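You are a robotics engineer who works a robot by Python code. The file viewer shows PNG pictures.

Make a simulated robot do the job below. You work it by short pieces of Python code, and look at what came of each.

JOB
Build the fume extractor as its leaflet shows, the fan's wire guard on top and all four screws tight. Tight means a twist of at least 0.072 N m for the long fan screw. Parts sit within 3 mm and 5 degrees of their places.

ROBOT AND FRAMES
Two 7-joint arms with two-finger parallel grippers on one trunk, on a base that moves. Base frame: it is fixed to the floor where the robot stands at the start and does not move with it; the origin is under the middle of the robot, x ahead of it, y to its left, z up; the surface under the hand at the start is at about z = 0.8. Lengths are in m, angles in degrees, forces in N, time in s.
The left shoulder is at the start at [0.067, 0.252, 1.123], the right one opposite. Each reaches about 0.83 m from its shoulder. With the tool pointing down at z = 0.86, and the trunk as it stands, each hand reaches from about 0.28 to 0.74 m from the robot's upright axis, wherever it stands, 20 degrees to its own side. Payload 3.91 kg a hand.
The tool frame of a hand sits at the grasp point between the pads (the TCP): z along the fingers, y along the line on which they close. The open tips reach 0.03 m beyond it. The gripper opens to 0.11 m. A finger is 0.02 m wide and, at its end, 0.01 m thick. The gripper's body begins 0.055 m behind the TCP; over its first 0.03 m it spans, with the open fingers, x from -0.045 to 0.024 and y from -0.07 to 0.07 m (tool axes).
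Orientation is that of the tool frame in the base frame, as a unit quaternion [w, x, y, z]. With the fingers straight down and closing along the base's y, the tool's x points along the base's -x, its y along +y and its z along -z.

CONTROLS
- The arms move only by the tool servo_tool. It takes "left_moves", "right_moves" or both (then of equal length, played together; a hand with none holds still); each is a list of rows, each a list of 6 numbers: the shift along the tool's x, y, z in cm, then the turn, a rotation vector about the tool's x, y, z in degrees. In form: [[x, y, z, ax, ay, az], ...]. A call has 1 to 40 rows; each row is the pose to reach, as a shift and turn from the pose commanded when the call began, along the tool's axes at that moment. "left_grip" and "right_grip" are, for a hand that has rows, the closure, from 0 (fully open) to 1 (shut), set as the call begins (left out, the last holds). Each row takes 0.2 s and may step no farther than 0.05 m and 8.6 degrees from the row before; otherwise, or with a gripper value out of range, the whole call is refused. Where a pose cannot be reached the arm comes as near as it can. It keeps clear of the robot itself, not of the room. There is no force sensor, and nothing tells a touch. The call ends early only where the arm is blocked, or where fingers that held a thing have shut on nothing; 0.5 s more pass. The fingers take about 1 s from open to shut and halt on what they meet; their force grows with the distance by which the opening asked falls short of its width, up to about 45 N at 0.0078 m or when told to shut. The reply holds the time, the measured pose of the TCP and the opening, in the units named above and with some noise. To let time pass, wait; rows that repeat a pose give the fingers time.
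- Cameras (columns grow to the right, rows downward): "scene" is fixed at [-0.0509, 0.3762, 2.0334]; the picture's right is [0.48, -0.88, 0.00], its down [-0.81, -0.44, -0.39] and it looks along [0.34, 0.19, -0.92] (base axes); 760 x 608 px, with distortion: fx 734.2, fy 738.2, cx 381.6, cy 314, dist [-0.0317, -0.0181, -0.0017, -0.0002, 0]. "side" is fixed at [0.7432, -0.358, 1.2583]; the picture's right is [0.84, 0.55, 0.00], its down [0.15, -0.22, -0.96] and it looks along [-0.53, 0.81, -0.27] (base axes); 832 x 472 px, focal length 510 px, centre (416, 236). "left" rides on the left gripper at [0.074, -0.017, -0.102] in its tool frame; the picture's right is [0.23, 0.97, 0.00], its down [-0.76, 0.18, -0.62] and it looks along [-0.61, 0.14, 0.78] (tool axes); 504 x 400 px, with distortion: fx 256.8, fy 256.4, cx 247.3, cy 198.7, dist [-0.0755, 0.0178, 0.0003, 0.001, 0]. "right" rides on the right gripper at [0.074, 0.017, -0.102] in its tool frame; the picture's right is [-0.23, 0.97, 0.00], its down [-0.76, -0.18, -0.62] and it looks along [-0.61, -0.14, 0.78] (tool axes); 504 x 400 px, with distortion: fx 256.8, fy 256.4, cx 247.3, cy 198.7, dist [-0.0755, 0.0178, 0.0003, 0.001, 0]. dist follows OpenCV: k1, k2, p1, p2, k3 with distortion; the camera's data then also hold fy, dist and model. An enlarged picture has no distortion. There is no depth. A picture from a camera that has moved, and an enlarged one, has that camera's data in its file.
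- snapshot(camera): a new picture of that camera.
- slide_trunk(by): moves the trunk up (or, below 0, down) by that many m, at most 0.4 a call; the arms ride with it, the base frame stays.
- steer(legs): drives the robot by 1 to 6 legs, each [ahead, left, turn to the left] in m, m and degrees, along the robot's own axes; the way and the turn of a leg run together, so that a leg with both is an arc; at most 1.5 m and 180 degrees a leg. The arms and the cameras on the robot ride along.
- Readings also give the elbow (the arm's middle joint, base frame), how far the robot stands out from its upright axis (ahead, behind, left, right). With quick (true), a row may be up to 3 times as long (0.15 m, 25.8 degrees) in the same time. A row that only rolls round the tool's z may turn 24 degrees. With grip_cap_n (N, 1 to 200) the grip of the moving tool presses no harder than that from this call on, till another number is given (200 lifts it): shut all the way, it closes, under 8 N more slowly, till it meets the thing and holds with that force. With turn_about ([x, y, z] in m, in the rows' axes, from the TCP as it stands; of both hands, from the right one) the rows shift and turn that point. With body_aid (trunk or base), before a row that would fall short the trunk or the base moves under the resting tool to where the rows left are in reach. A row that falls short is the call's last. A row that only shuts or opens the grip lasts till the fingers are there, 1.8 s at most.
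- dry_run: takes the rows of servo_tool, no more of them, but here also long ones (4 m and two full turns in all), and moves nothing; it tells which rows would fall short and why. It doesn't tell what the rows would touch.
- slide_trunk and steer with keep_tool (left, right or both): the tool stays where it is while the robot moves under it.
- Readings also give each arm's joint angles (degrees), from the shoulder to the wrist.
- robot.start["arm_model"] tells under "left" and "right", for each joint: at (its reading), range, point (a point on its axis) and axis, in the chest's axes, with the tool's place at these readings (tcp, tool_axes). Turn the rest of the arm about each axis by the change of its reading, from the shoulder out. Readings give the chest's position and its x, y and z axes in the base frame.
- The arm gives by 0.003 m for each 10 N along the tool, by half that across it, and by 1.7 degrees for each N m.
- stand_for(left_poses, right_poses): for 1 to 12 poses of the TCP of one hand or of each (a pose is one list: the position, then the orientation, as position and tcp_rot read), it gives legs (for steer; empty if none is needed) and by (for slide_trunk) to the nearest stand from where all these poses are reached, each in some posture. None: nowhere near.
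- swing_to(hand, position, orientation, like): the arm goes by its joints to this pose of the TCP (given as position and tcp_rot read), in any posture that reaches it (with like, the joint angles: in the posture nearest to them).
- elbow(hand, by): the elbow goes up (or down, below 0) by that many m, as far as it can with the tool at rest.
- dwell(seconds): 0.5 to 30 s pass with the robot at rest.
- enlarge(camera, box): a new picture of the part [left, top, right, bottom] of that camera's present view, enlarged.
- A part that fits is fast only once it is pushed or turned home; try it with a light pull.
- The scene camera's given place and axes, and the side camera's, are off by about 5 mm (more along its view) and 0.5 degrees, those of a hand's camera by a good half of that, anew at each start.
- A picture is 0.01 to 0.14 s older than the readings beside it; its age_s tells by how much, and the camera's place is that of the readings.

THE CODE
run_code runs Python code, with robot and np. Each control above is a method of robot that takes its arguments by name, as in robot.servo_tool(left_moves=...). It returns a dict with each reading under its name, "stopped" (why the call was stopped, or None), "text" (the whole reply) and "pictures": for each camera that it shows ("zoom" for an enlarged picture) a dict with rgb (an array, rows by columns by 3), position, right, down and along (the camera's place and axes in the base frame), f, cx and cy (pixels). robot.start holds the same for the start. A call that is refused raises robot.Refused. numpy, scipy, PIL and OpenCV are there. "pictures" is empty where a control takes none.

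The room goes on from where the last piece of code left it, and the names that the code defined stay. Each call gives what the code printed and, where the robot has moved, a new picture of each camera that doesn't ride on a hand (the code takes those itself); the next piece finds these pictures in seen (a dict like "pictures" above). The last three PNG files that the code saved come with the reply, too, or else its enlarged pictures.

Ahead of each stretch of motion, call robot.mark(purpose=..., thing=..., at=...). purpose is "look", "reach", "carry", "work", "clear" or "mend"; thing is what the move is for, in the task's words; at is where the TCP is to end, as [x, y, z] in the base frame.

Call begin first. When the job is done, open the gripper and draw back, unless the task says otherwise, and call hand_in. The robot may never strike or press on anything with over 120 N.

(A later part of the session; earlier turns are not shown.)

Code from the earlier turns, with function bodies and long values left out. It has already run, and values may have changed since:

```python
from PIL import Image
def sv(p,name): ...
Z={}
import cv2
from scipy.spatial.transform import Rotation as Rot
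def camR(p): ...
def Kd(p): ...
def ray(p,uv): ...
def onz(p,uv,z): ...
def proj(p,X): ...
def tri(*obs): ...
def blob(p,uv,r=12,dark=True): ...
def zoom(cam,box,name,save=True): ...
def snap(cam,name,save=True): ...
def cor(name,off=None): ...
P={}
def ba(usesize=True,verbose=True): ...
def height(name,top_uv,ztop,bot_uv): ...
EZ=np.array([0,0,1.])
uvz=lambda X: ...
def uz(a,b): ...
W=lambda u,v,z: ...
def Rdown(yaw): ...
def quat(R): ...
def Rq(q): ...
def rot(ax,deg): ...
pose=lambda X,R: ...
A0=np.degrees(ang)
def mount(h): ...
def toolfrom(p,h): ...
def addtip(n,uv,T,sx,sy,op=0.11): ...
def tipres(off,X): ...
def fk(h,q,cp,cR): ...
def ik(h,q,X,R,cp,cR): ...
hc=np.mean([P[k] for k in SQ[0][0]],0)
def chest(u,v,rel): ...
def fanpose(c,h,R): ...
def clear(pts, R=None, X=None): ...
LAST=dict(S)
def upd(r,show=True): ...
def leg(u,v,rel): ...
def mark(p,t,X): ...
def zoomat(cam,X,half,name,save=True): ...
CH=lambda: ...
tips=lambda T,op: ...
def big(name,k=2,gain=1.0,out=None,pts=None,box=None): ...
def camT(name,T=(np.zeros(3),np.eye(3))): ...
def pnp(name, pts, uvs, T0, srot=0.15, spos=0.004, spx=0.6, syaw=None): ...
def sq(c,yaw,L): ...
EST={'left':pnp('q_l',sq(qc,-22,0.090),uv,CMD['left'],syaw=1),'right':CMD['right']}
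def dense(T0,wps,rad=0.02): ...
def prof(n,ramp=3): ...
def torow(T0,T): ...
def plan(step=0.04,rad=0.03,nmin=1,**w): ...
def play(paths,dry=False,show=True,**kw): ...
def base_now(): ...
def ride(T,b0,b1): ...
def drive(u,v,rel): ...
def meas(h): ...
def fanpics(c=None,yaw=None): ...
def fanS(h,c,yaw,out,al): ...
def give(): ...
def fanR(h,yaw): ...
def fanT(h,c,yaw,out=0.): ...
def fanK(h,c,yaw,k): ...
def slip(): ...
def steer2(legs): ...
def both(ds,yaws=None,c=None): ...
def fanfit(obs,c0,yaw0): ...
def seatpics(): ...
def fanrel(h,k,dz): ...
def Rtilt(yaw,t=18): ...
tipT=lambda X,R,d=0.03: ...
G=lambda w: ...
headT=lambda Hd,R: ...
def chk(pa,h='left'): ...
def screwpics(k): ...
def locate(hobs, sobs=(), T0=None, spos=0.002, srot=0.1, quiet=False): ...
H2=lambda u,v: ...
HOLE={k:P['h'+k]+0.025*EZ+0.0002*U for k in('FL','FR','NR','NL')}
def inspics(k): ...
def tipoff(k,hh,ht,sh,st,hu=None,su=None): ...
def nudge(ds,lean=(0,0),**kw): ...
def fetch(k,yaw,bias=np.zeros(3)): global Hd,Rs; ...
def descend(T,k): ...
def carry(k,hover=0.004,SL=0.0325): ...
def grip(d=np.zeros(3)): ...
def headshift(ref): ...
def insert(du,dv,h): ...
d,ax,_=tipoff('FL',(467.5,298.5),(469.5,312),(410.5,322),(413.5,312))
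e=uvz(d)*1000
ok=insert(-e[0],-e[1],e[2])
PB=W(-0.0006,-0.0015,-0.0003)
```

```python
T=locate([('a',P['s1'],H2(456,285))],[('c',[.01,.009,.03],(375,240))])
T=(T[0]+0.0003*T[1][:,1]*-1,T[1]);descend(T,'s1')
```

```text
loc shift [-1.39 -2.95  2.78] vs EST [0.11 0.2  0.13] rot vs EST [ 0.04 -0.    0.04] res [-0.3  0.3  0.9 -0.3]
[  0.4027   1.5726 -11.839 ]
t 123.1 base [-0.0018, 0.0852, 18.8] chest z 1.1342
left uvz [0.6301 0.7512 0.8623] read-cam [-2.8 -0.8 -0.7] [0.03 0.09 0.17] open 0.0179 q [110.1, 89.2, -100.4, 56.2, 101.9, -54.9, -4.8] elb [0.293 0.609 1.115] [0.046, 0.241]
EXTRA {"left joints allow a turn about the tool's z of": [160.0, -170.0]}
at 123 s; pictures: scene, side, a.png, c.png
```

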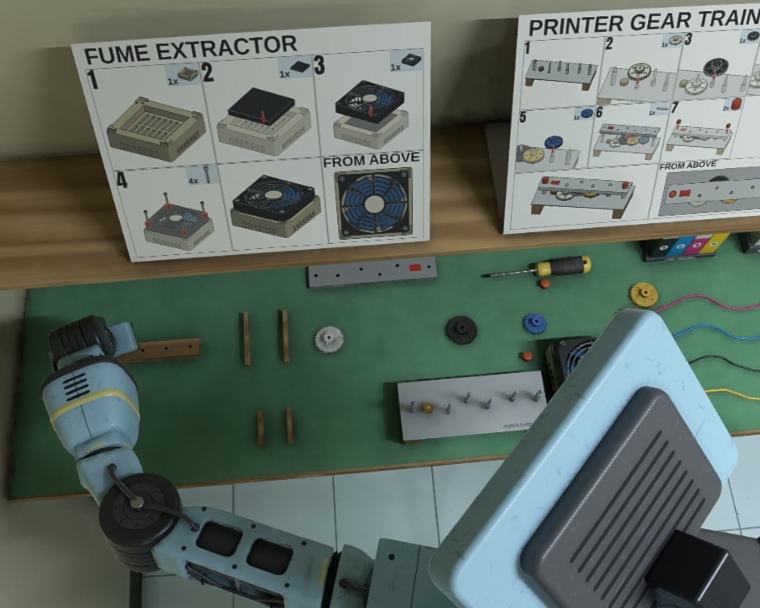

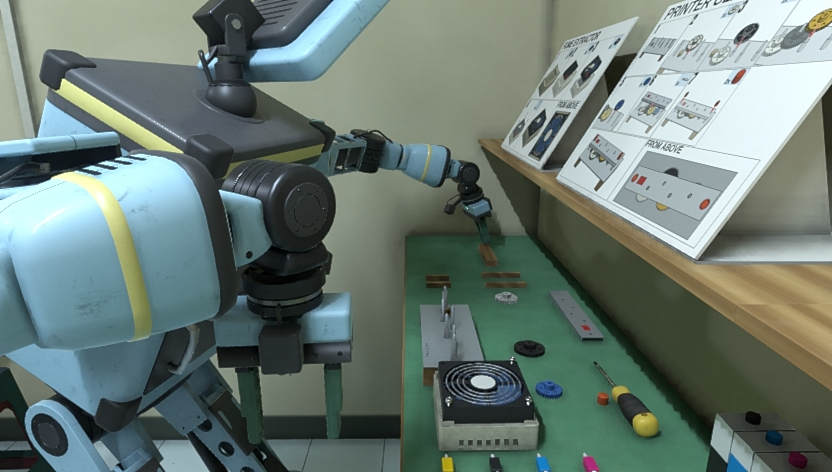

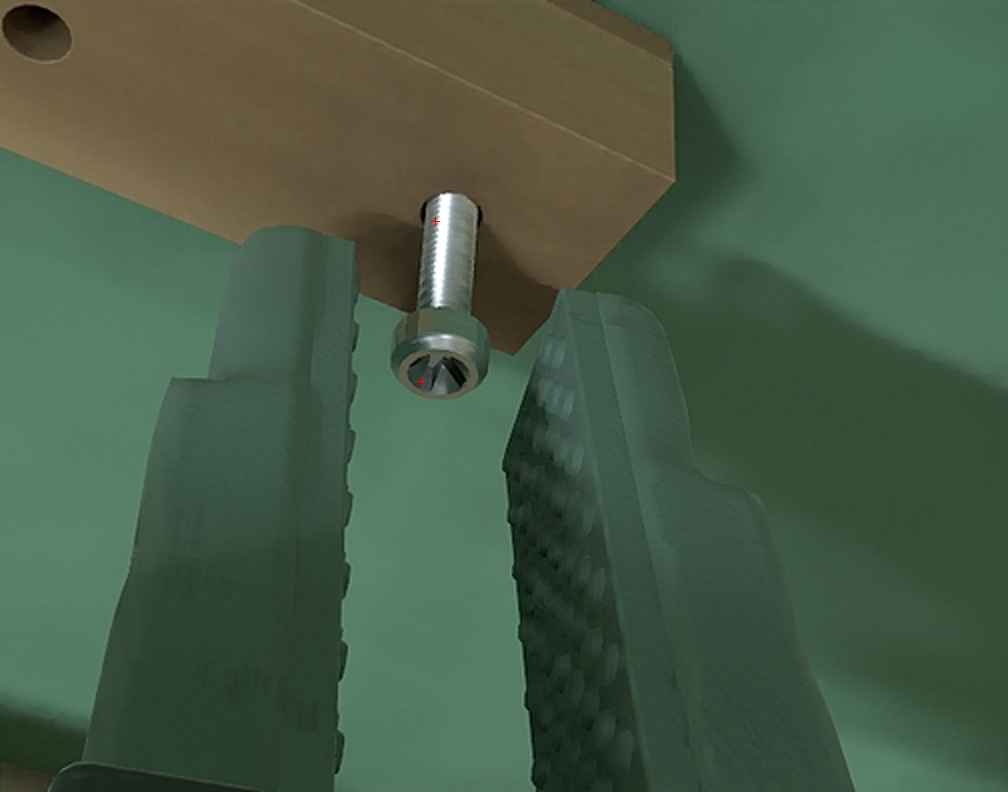

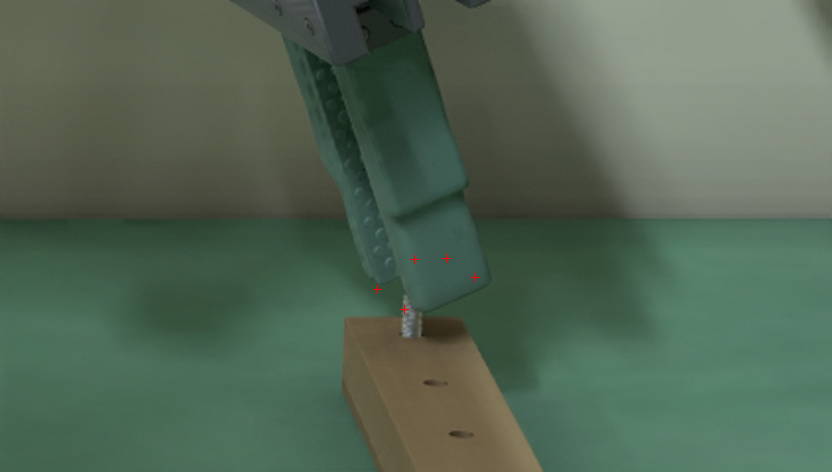

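```python
grip();BIAS=W(-0.0002,-0.0037,0.0014);carry('NL')
```

```text
t 124.0 base [-0.0018, 0.0852, 18.8] chest z 1.1342
left uvz [0.6302 0.7512 0.8622] read-cam [-2.8 -0.8 -0.7] [0.04 0.1  0.16] open 0.0078 q [110.0, 89.2, -100.4, 56.2, 101.9, -54.9, -4.8] elb [0.293 0.609 1.115] [0.046, 0.241]
EXTRA {"left joints allow a turn about the tool's z of": [160.0, -170.0]}
rows 26 min shelf gap 0.03 q end [115.  14. -91. 116.  69. -99. 116.]
t 129.5 base [-0.0018, 0.0851, 18.8] chest z 1.134
left uvz [ 0.4593 -0.0219  0.9253] read-cam [-0.7 -0.3 -2.9] [-0.02 -0.08 -0.04] open 0.0077 q [116.9, 14.4, -93.2, 116.8, 69.9, -97.1, 116.8] elb [0.507 0.262 1.117] [0.072, 0.588]
EXTRA {"left joints allow a turn about the tool's z of": [290.0, -60.0]}
at 130 s; pictures: scene, side, a.png, c.png
```

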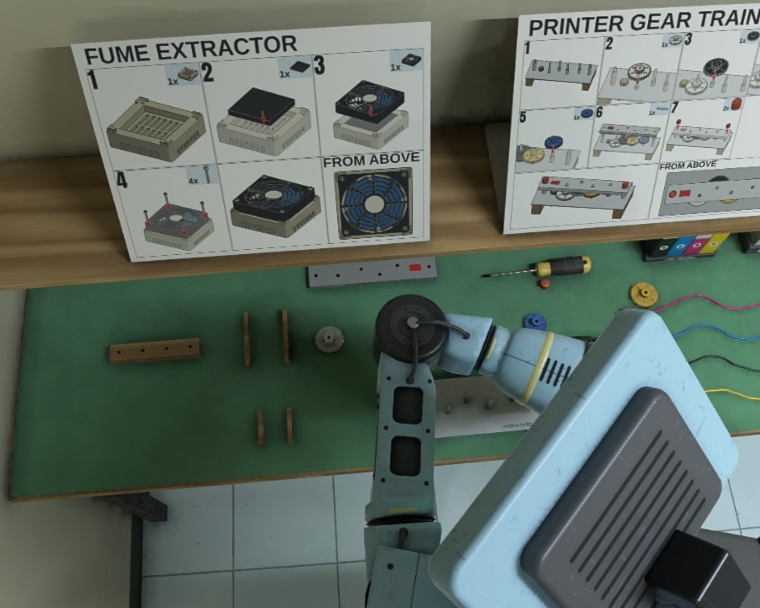

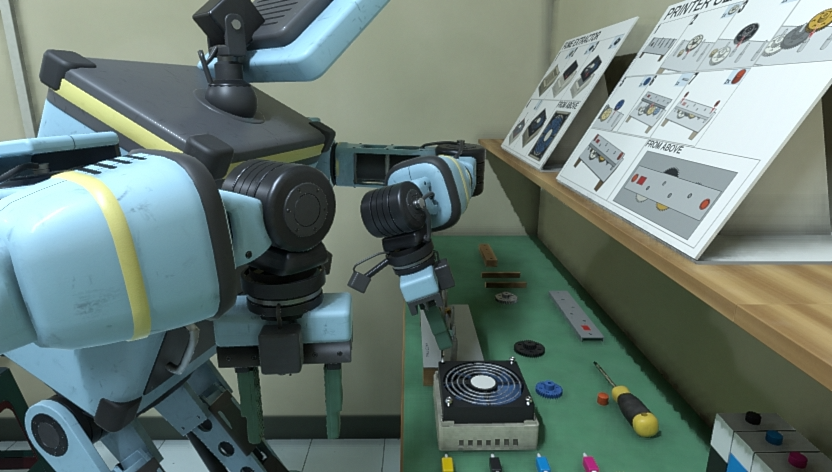

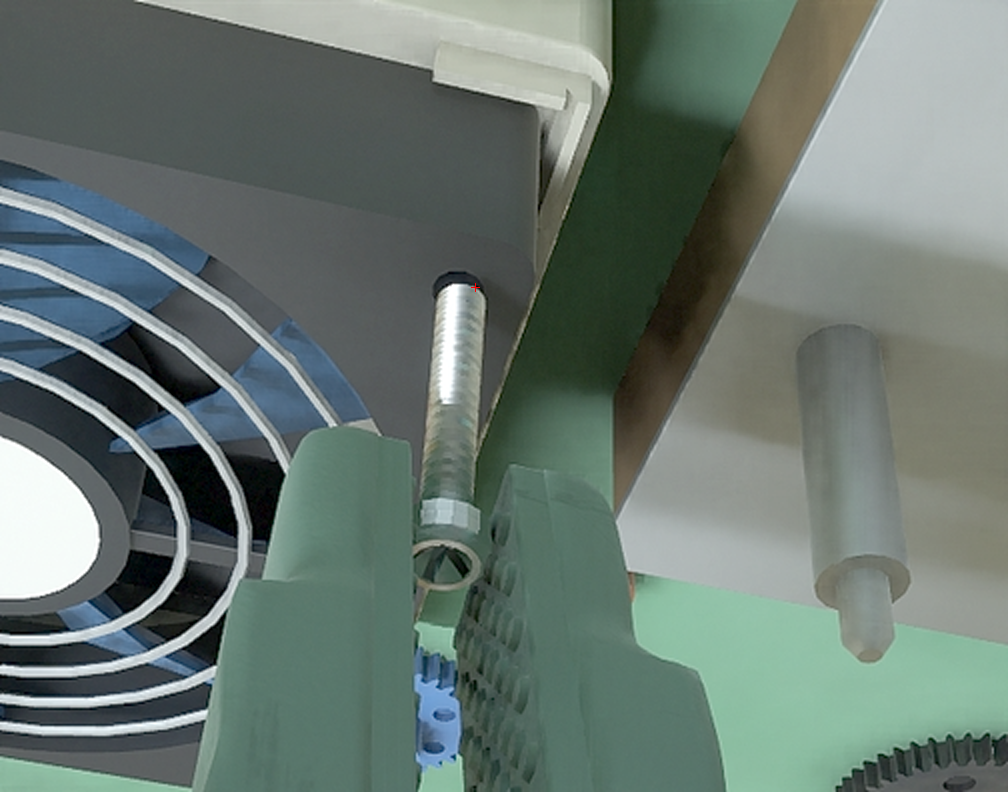

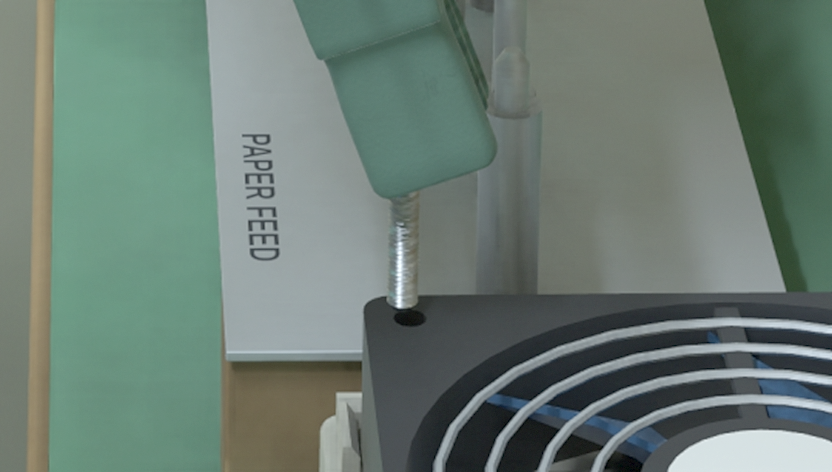

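```python
d,ax,TIP=tipoff('NL',(458.5,290.5),(461,303),(410,317.5),(402.5,300.5),(446,564.5),(404.5,205));e=uvz(d)*1000
nudge([(-e[0],-e[1],-e[2]*0.4),(-e[0],-e[1],-e[2]+1.0)]);inspics('NL')
```

```text
tip - hole (u,v,z) mm [-1.23  0.08  3.11] [0.0001, 0.0001] dd [-0.1  0.5] tip in tool [ 0.0143 -0.0003  0.0539]
lean deg [0.16 0.51]
t 130.0 base [-0.0018, 0.0852, 18.8] chest z 1.134
left uvz [ 0.46   -0.0211  0.9231] read-cam [ 0.3 -0.2 -0.1] [-0.13 -0.01 -0.12] open 0.0077 q [116.8, 14.6, -93.3, 116.5, 69.7, -96.9, 116.4] elb [0.507 0.264 1.117] [0.071, 0.586]
EXTRA {"left joints allow a turn about the tool's z of": [290.0, -60.0]}
at 130 s; pictures: scene, side, a.png, c.png
```

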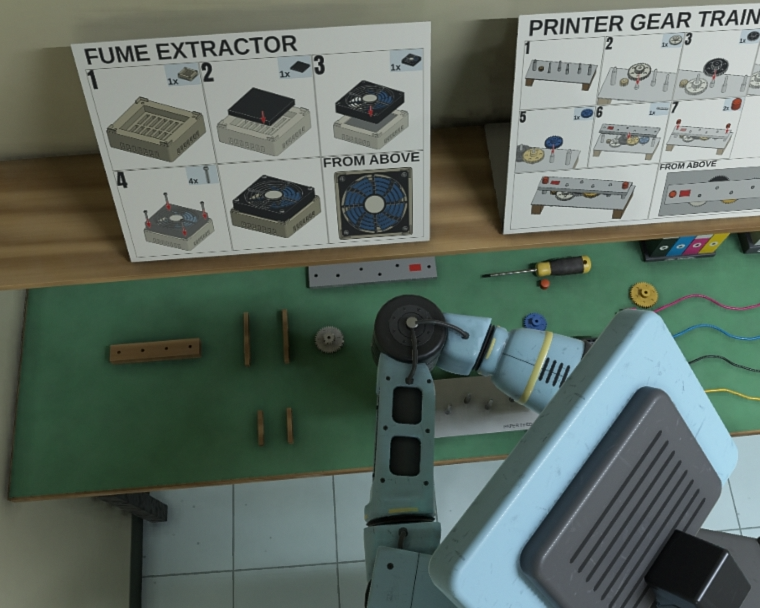

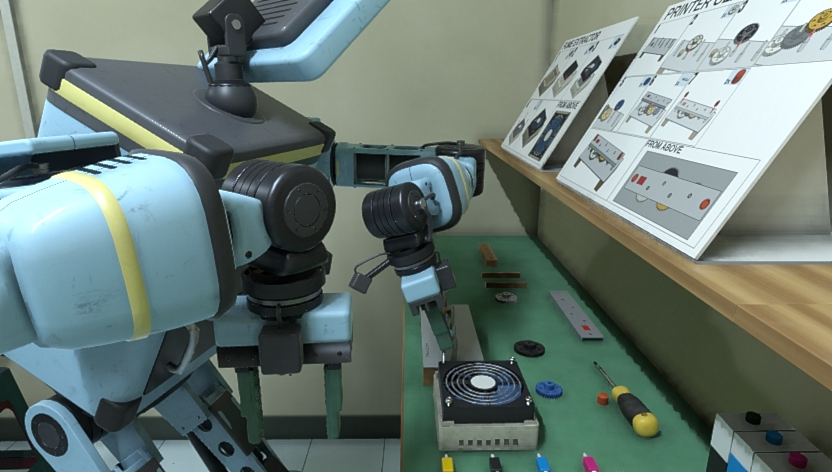

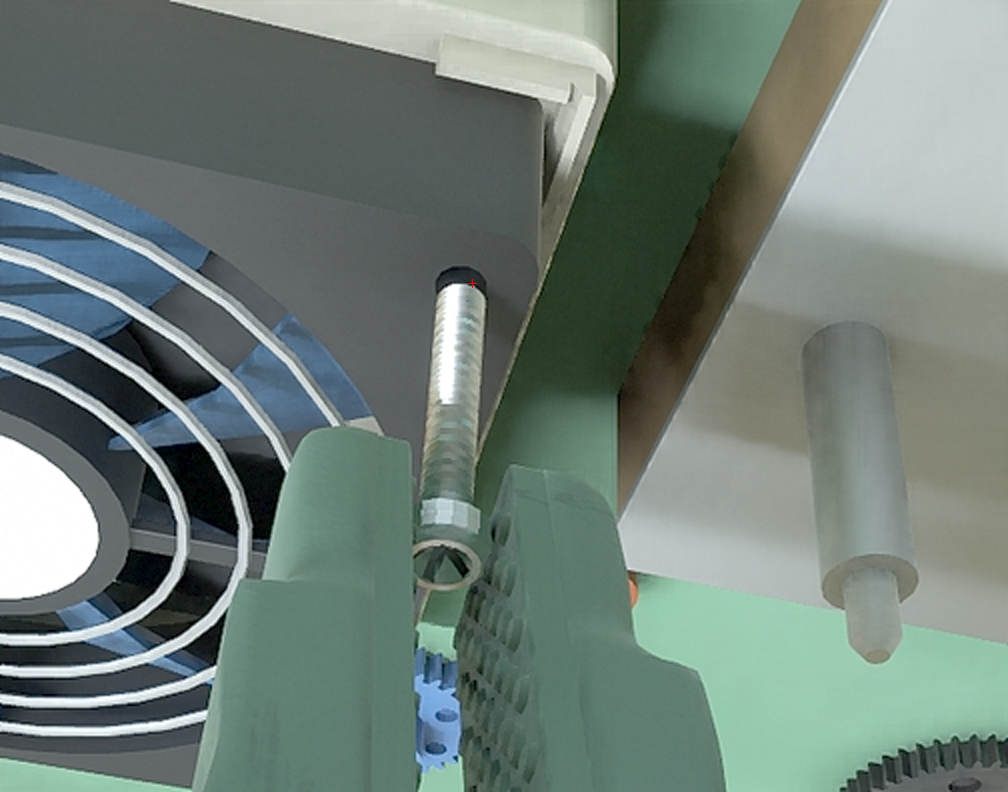

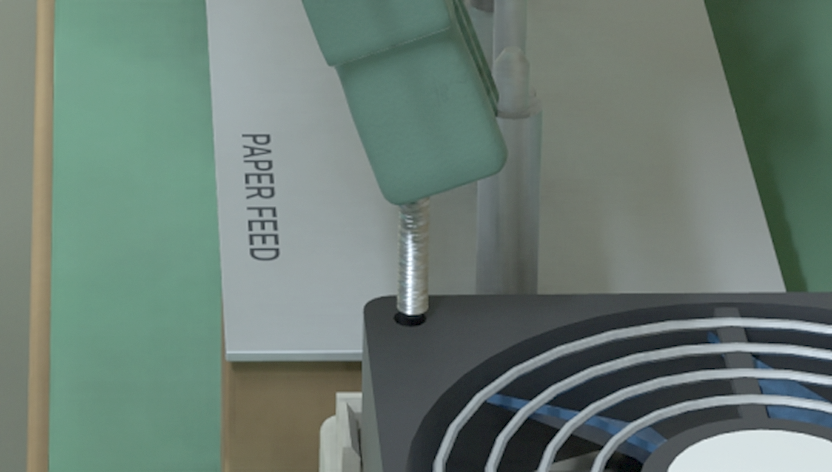

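```python
d,ax,_=tipoff('NL',(461.5,286),(461,303),(410,317.5),(412.5,307.5));e=uvz(d)*1000
ok=insert(-e[0],-e[1],e[2]);inspics('NL');print(ok)
X,R=EST['left'];print('EST tip - hole',uvz(X+R@TIP-HOLE['NL'])*1000,'rot err',np.degrees(Rot.from_matrix(meas('left')[1]@R.T).as_rotvec()))
```

```text
tip - hole (u,v,z) mm [0.46 0.14 1.83] [0.0001, 0.0001] dd [-0.1  0.5] tip in tool [ 0.0141 -0.0002  0.0546]
EXTRA {"left joints allow a turn about the tool's z of": [290.0, -60.0]}
head shift 0 0 0.99
t 132.4 base [-0.0018, 0.0852, 18.8] chest z 1.134
left uvz [ 0.4589 -0.0217  0.8998] read-cam [-1.1 -0.8 -0.2] [-0.17  0.   -0.06] open 0.0077 q [114.4, 14.3, -95.3, 116.2, 66.6, -95.7, 117.0] elb [0.506 0.262 1.102] [0.073, 0.588]
EXTRA {"left joints allow a turn about the tool's z of": [290.0, -60.0]}
head shift 0 0 0.98
True
EST tip - hole [ -1.6405  -3.9109 -18.3539] rot err [-0.0137 -0.2006 -0.0617]
at 132 s; pictures: scene, side, a.png, c.png
```

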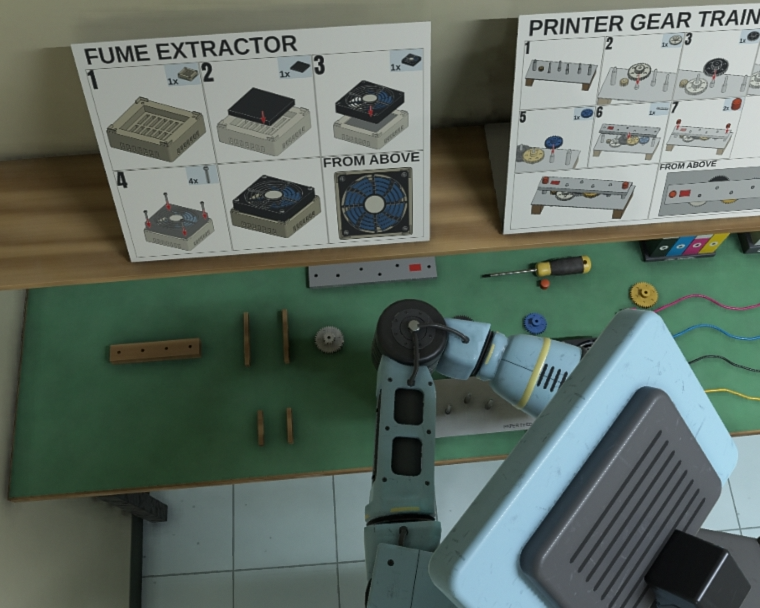

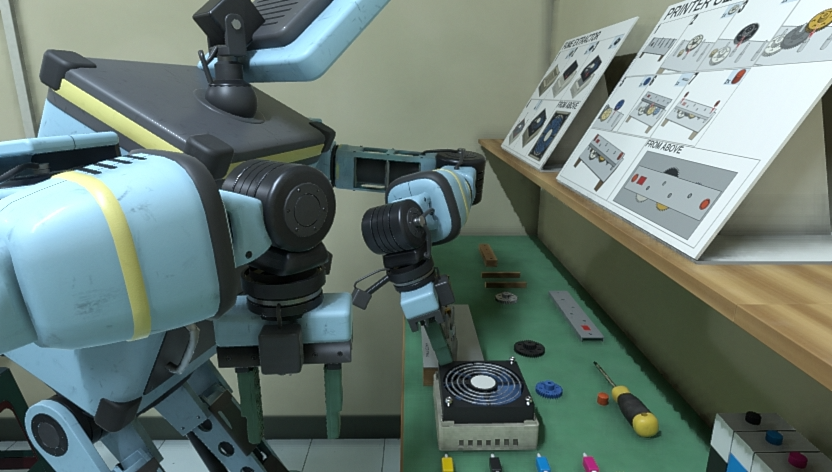

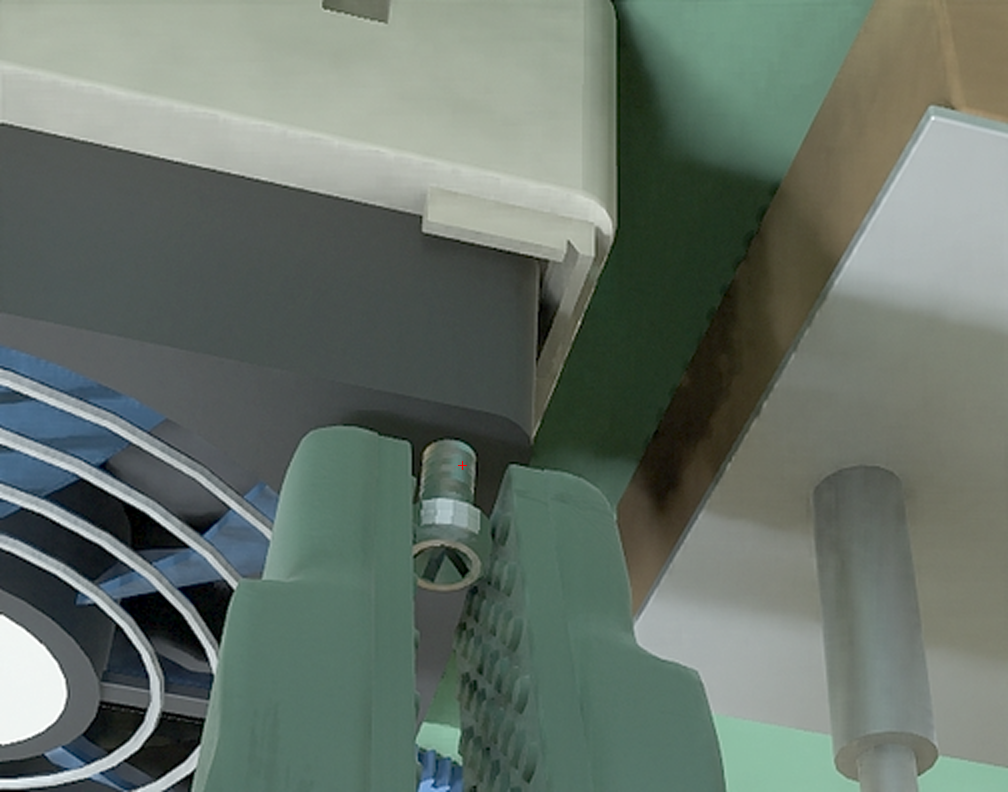

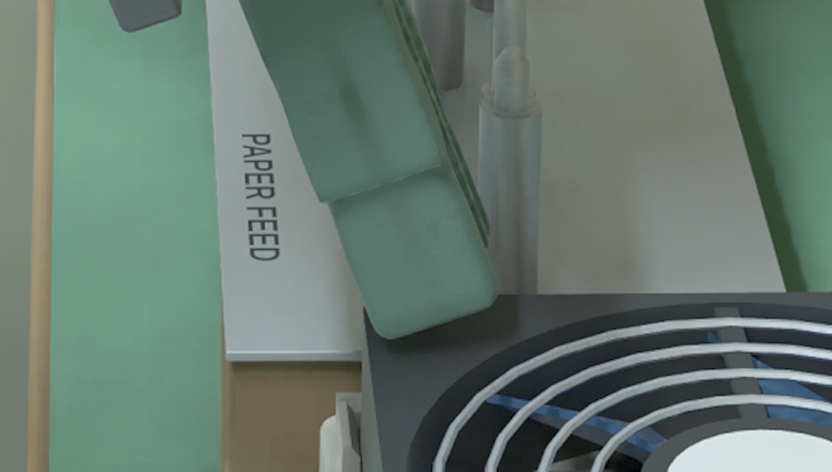

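```python
X,R=EST['left'];EST['left']=(X+W(0.00164,0.00391,-0.0035),R);X,R=EST['left']
mark('clear','screw',X);play({'left':[(X,R)]},left_grip=G(0.016),show=False)
upT=lambda k,h,yaw:(HOLE[k]+(0.03+h)*EZ,Rdown(yaw))
mark('reach','screw',upT('NL',0.004,0)[0])
pa=plan(step=0.046,left=[upT('NL',0.006,A0+58)]);chk(pa)
print([round(min(t[2] for t in tips(T,0.036))-0.8649,4) for T in pa['left']])
play(pa)
def turnpics(k):
    zoom('left',[205,115,305,194],'a',False);big('a',2,1.6,pts=proj(camT('a'),[[0,0,0.03],[0,0,0.025]]))
    zoomat('side',HOLE[k]+0.008*EZ,35,'c',False);big('c',1,1.6,pts=proj(cor('c'),tips(EST['left'],LAST['left_opening'])))
turnpics('NL');snap('left','l5',False);big('l5',2,1.5,pts=proj(camT('l5',EST['left']),[HOLE[k]+0.0084*EZ for k in HOLE]+[P['peg']]))
```

```text
EXTRA {"left joints allow a turn about the tool's z of": [290.0, -60.0]}
rows 11 min shelf gap 0.072 q end [106.  18. -83. 107.  80. -96. 161.]
[np.float64(0.0021), np.float64(0.0022), np.float64(0.0022), np.float64(0.0024), np.float64(0.0027), np.float64(0.0031), np.float64(0.0037), np.float64(0.0045), np.float64(0.0053), np.float64(0.0058), np.float64(0.006)]
t 135.4 base [-0.0018, 0.0852, 18.8] chest z 1.1343
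left uvz [ 0.4647 -0.0219  0.902 ] read-cam [-0.3  0.1 -0.5] [ 0.03  0.06 -0.1 ] open 0.0158 q [106.1, 17.6, -83.1, 106.5, 80.0, -96.4, 160.9] elb [0.502 0.283 1.062] [0.081, 0.567]
EXTRA {"left joints allow a turn about the tool's z of": [330.0, -10.0]}
at 135 s; pictures: scene, side, a.png, c.png, l5.png
```

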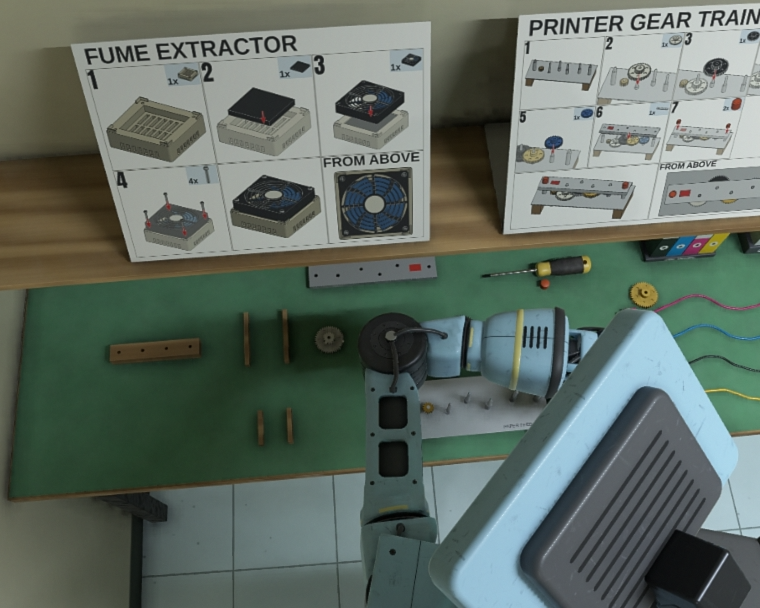

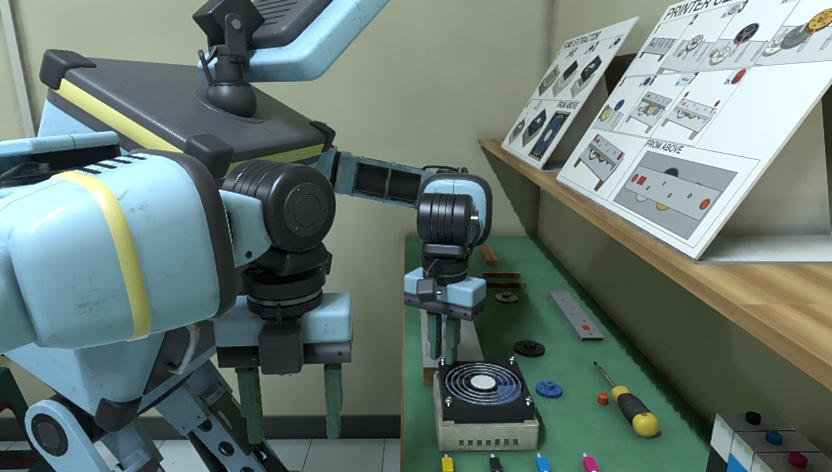

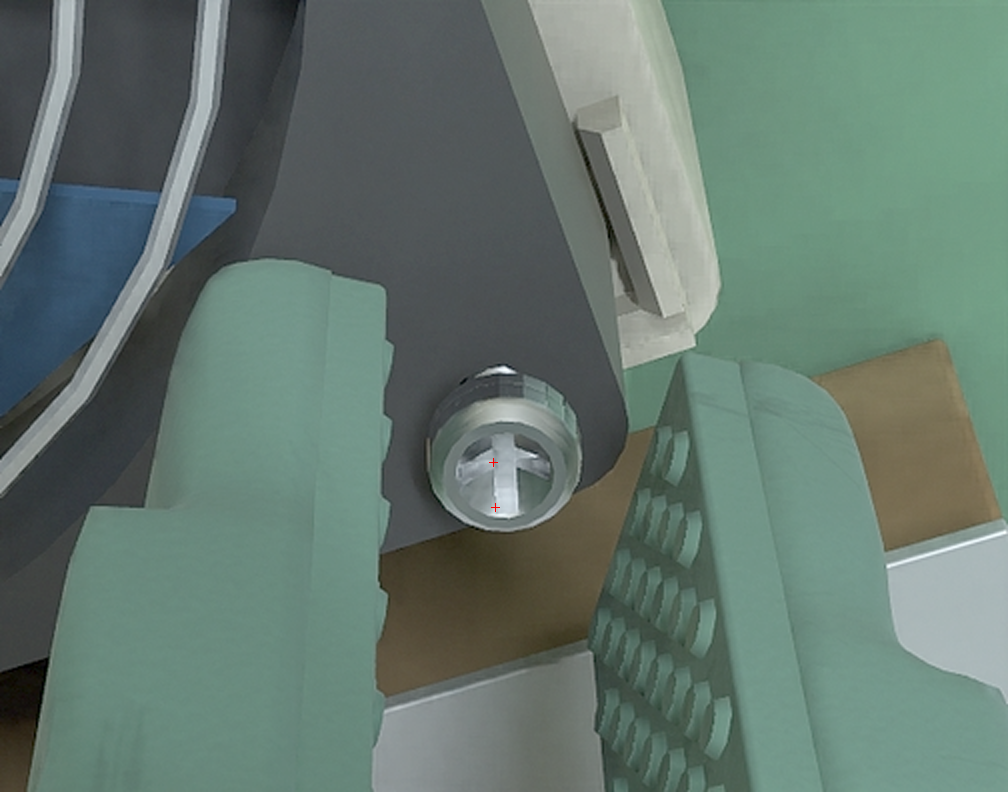

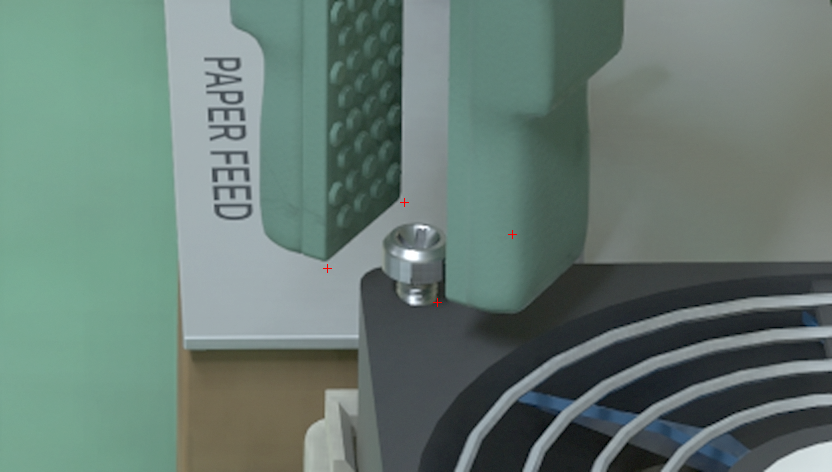

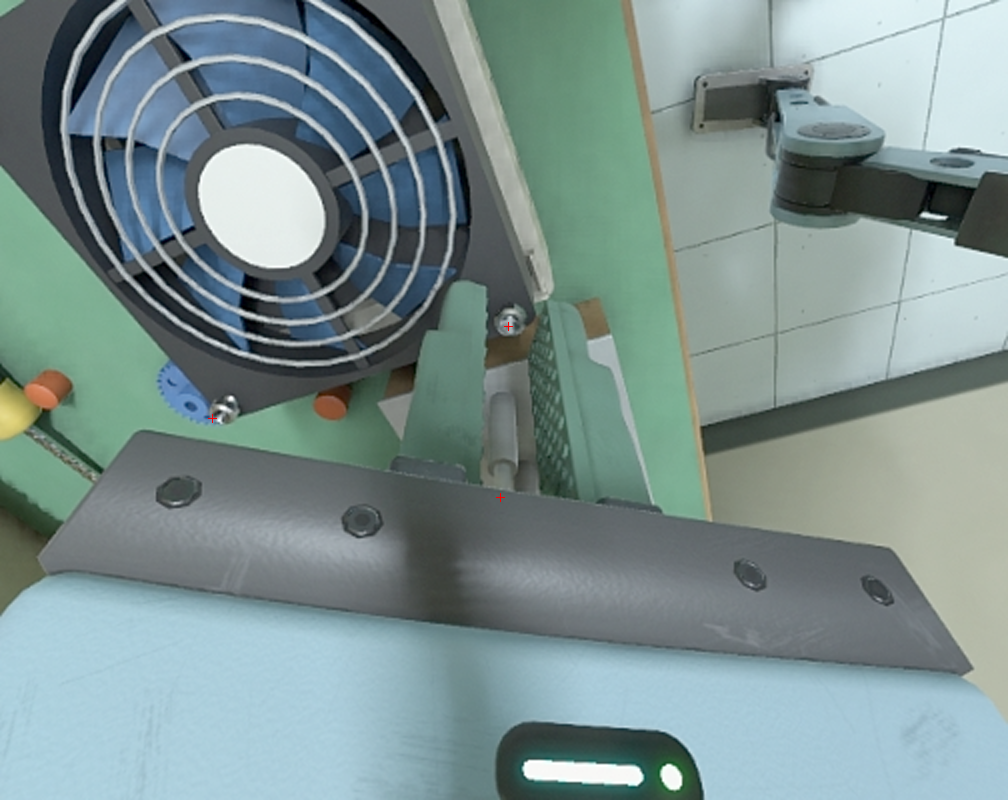

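```python
def headz(k,uv,name='c'):
    o,v=ray(cor(name),uv);t=np.dot(HOLE[k][:2]-o[:2],v[:2])/np.dot(v[:2],v[:2]);return o+t*v
def locup(k,hh,sh,corners):
    Ht=headz(k,sh);print('head top',uvz(Ht-HOLE[k])*1000)
    T=locate([('a',Ht,H2(*hh))],[('c',[sx*.01,sy*.0082,.03],uv) for (sx,sy),uv in corners.items()])
    print('tip centre - hole',uvz(T[0]+.03*T[1][:,2]-HOLE[k])*1000)
    R=EST['left'][1];EST['left']=(T[0]+.03*T[1][:,2]-.03*R[:,2],R);return T
T=locup('NL',(504,476),(415,237),{(1,1):(327,262),(-1,1):(402,196),(1,-1):(443,298)})
def roll(deg,dz0=0.,dz1=0.,step=23.5,grip=None,cap=None,show=False,ramp=2,quick=False):
    n=1
    while np.max(np.diff(np.r_[0,prof(n,ramp)]))*abs(deg)>step:n+=1
    rows=[[0,0,float((dz0+(dz1-dz0)*a)*100),0,0,float(a*deg)] for a in prof(n,ramp)]
    kw={}
    if grip is not None: kw['left_grip']=grip
    if cap: kw['grip_cap_n']=cap
    if quick: kw['quick']=True
    r=robot.servo_tool(left_moves=rows,**kw);X,R=EST['left'];EST['left']=(X+dz1*R[:,2],R@rot(EZ,deg));upd(r,'left' if show else False)
    if r['stopped'] or 'short' in r['text']: print(r['text']);raise RuntimeError('stopped')
    return r
Y0=A0+62
play({'left':[upT('NL',0.0045,Y0-2),upT('NL',0.003,Y0)]})
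mark('work','screw',upT('NL',0.001,0)[0])
def close(cap):
    r=robot.servo_tool(left_moves=[[0]*6],left_grip=1.0,grip_cap_n=cap);upd(r,False);assert 0.006<LAST['left_opening']<0.0098,LAST['left_opening']
def opn(w=0.0145):
    r=robot.servo_tool(left_moves=[[0]*6],left_grip=G(w));upd(r,False)
close(20);turnpics('NL');big('a',2,1.6,out='d')
try: roll(328,0.0006,0.0013,show=True)
except robot.Refused as e: print('refused',e)
turnpics('NL')
```

```text
head top [-0.7626  0.0519  8.0322]
loc shift [-0.17  1.16  0.11] vs EST [-0.21 -0.44  0.98] rot vs EST [ 0.23 -0.1   0.02] res [ 1.8 -0.7 -1.2  0.7 -0.3  0.1 -2.2 -0.2]
tip centre - hole [-0.1002 -0.3691  6.9781]
t 136.0 base [-0.0018, 0.0852, 18.8] chest z 1.1343
left uvz [ 0.4652 -0.0218  0.897 ] read-cam [-0.5  0.8  0. ] [0.12 0.14 0.01] open 0.0158 q [105.5, 17.7, -83.1, 106.5, 79.4, -96.3, 164.5] elb [0.501 0.283 1.059] [0.083, 0.567]
EXTRA {"left joints allow a turn about the tool's z of": [330.0, -10.0]}
t 140.4 base [-0.0018, 0.0852, 18.8] chest z 1.136
left uvz [ 0.4637 -0.0216  0.8971] read-cam [ 0.3  0.2 -0.4] [-0.01  0.01 -0.04] open 0.008 q [114.8, 17.7, -93.9, 106.2, 86.0, -86.6, -162.4] elb [0.508 0.282 1.108] [0.069, 0.568]
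at 140 s; pictures: scene, side, d.png, a.png, c.png
```

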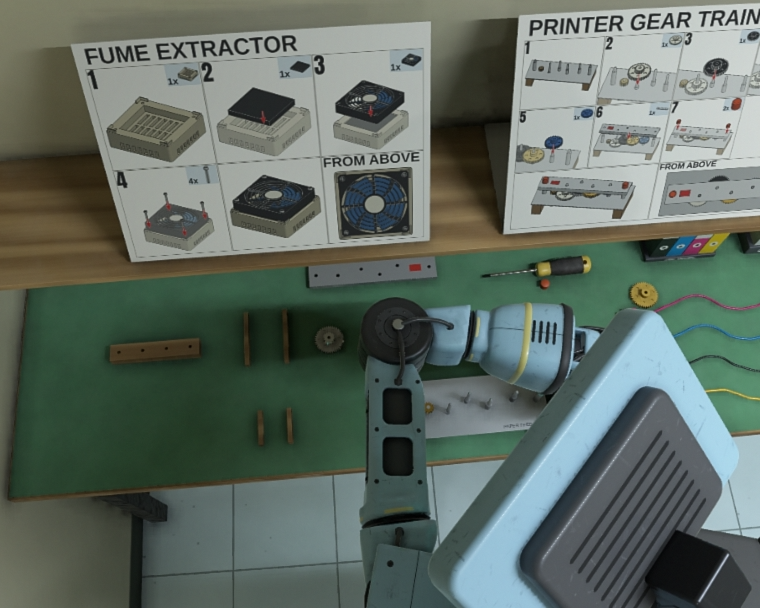

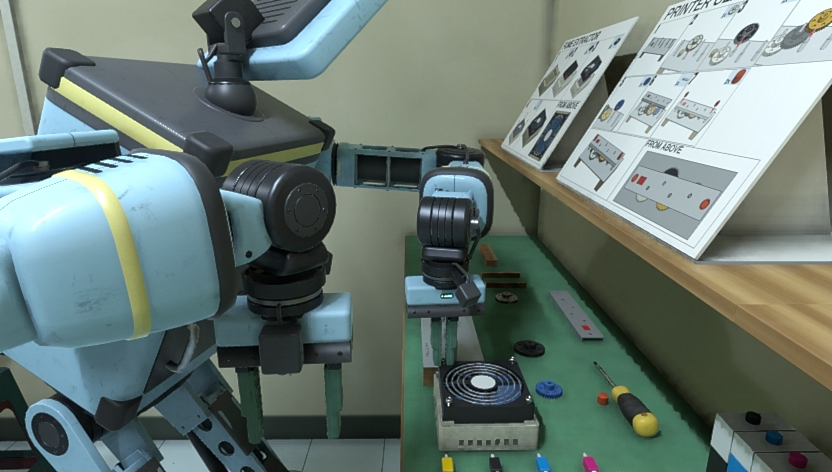

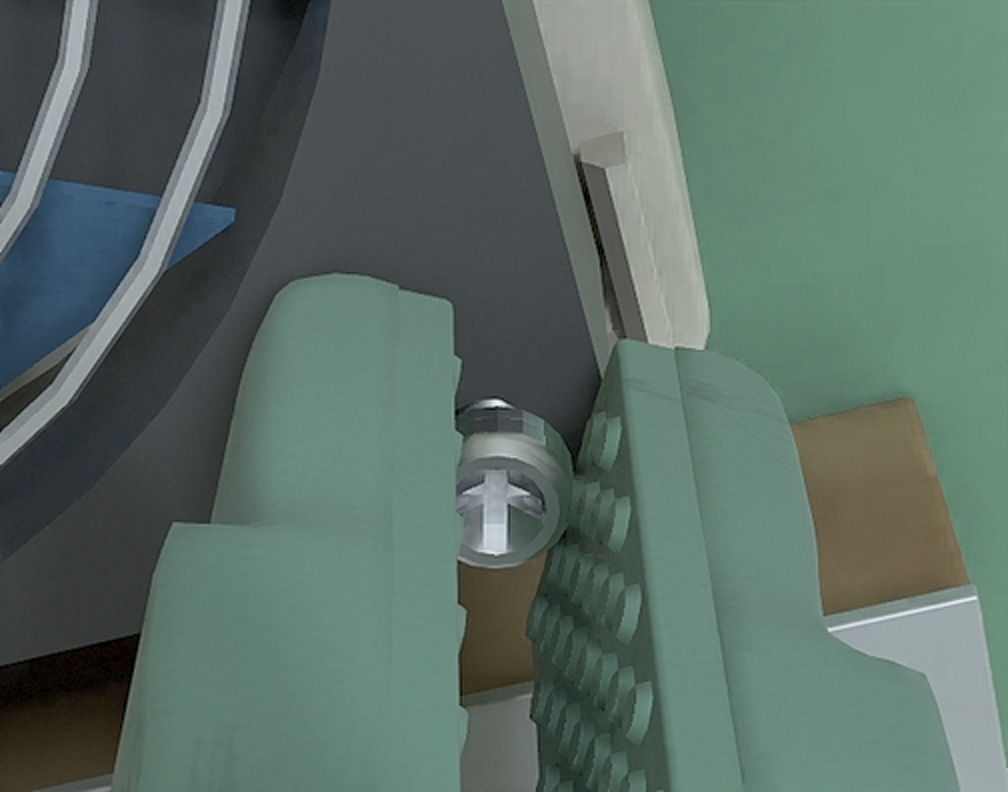

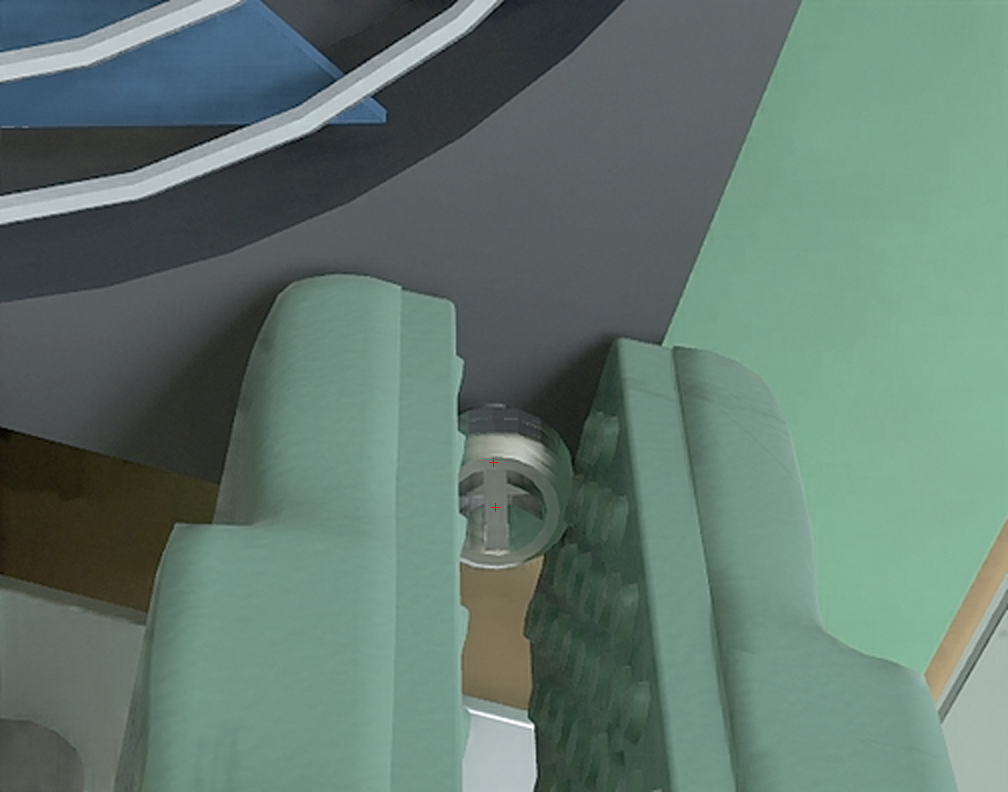

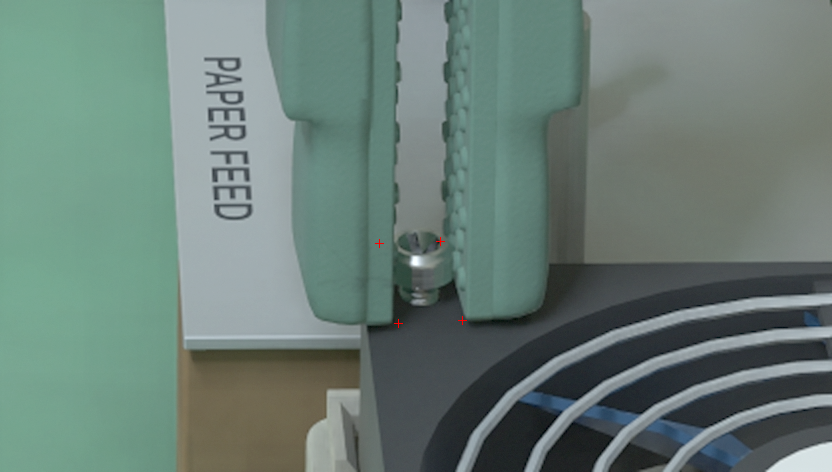

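```python
tiph=lambda k:EST['left'][0][2]-0.03-HOLE[k][2]
STRIP=[]
def shot(k,label=''):
    zoom('left',[205,115,305,194],'a',False);zoomat('side',HOLE[k]+0.008*EZ,35,'c',False)
    a=cv2.resize(Z['a']['rgb'][190:315,185:310],(250,250),interpolation=cv2.INTER_CUBIC);c=cv2.resize(Z['c']['rgb'][215:340,355:480],(250,250),interpolation=cv2.INTER_CUBIC)
    im=(255*(np.vstack([a,c])/255.)**(1/1.5)).astype(np.uint8).copy()
    for z in(0.004,0.008):
        u,v=(proj(cor('c'),HOLE[k]+z*EZ)[0]-[355,215])*2;cv2.line(im,(0,int(v)+250),(40,int(v)+250),(255,0,0),1);cv2.line(im,(210,int(v)+250),(250,int(v)+250),(255,0,0),1)
    cv2.putText(im,label,(4,18),cv2.FONT_HERSHEY_SIMPLEX,0.55,(255,255,0),2);STRIP.append(im)
def strip():
    for i in range(0,len(STRIP),4): Image.fromarray(np.hstack(STRIP[i:i+4])).save('strip%d.png'%(i//4))
    STRIP.clear()
def stroke(k,h0,deg=328,cap=20,back=328,label=''):
    opn();roll(-back,0,tiph(k)-h0);close(cap);shot(k,label+' start');roll(deg,0.0001,0.0001+0.0008*deg/360,show=True);shot(k,label+' end')
stroke('NL',0.0022,label='2');stroke('NL',0.002,label='3');strip()
```

```text
t 148.6 base [-0.0018, 0.0852, 18.8] chest z 1.1342
left uvz [ 0.4646 -0.0205  0.897 ] read-cam [-0.6 -1.  -1.5] [-0.12  0.03  0.05] open 0.008 q [115.7, 17.9, -94.3, 106.7, 86.3, -85.9, -161.8] elb [0.508 0.284 1.11 ] [0.068, 0.566]
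t 157.1 base [-0.0018, 0.0852, 18.8] chest z 1.1341
left uvz [ 0.4652 -0.0213  0.8957] read-cam [-0.7 -0.8  0.6] [ 0.03 -0.22  0.06] open 0.0075 q [116.0, 17.9, -94.7, 106.5, 86.9, -85.4, -162.1] elb [0.508 0.284 1.112] [0.068, 0.566]
at 157 s; pictures: scene, side, strip0.png
```

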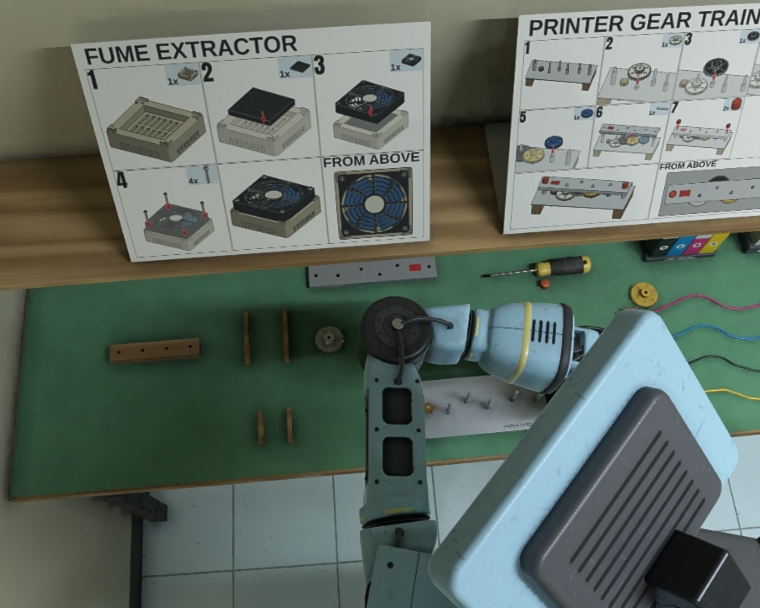

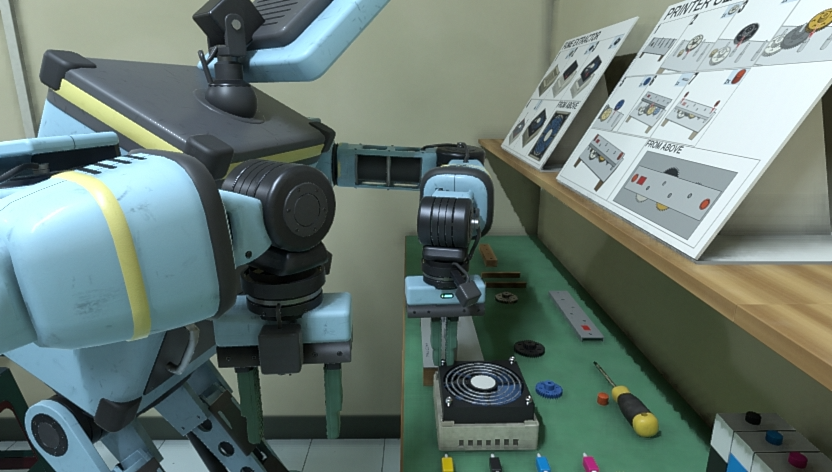

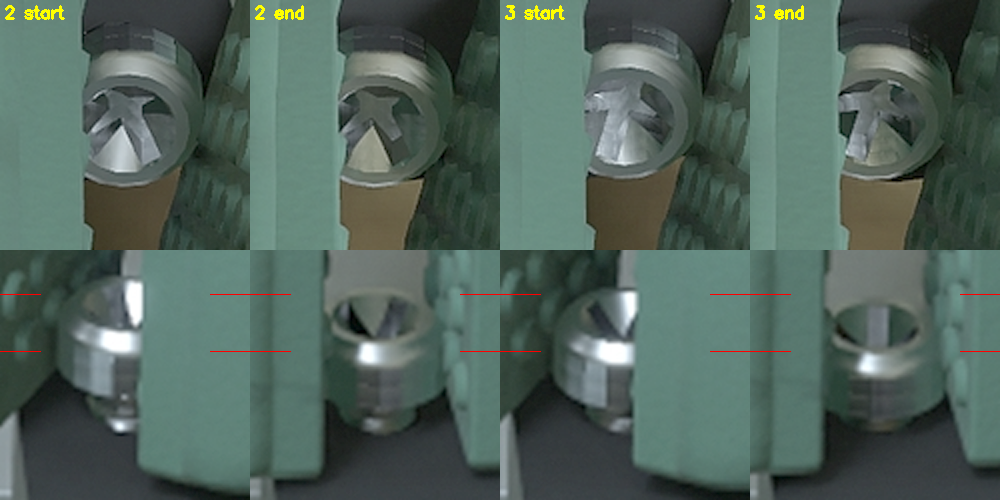

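```python
stroke('NL',0.0018,label='4');stroke('NL',0.0015,label='5');strip();turnpics('NL')
```

```text
t 165.7 base [-0.0018, 0.0852, 18.8] chest z 1.1334
left uvz [ 0.4639 -0.0194  0.8966] read-cam [ 0.1 -0.3 -1.4] [-0.05  0.1  -0.05] open 0.0076 q [115.7, 18.0, -94.4, 106.7, 86.6, -86.0, -162.2] elb [0.509 0.285 1.109] [0.067, 0.565]
t 174.2 base [-0.0019, 0.0851, 18.8] chest z 1.1324
left uvz [ 0.4651 -0.0219  0.8965] read-cam [-0.6 -1.4 -1.4] [-0.1   0.08 -0.01] open 0.0081 q [116.3, 17.9, -94.8, 106.6, 86.8, -85.2, -162.0] elb [0.51  0.283 1.111] [0.066, 0.567]
at 174 s; pictures: scene, side, strip0.png, a.png, c.png
```

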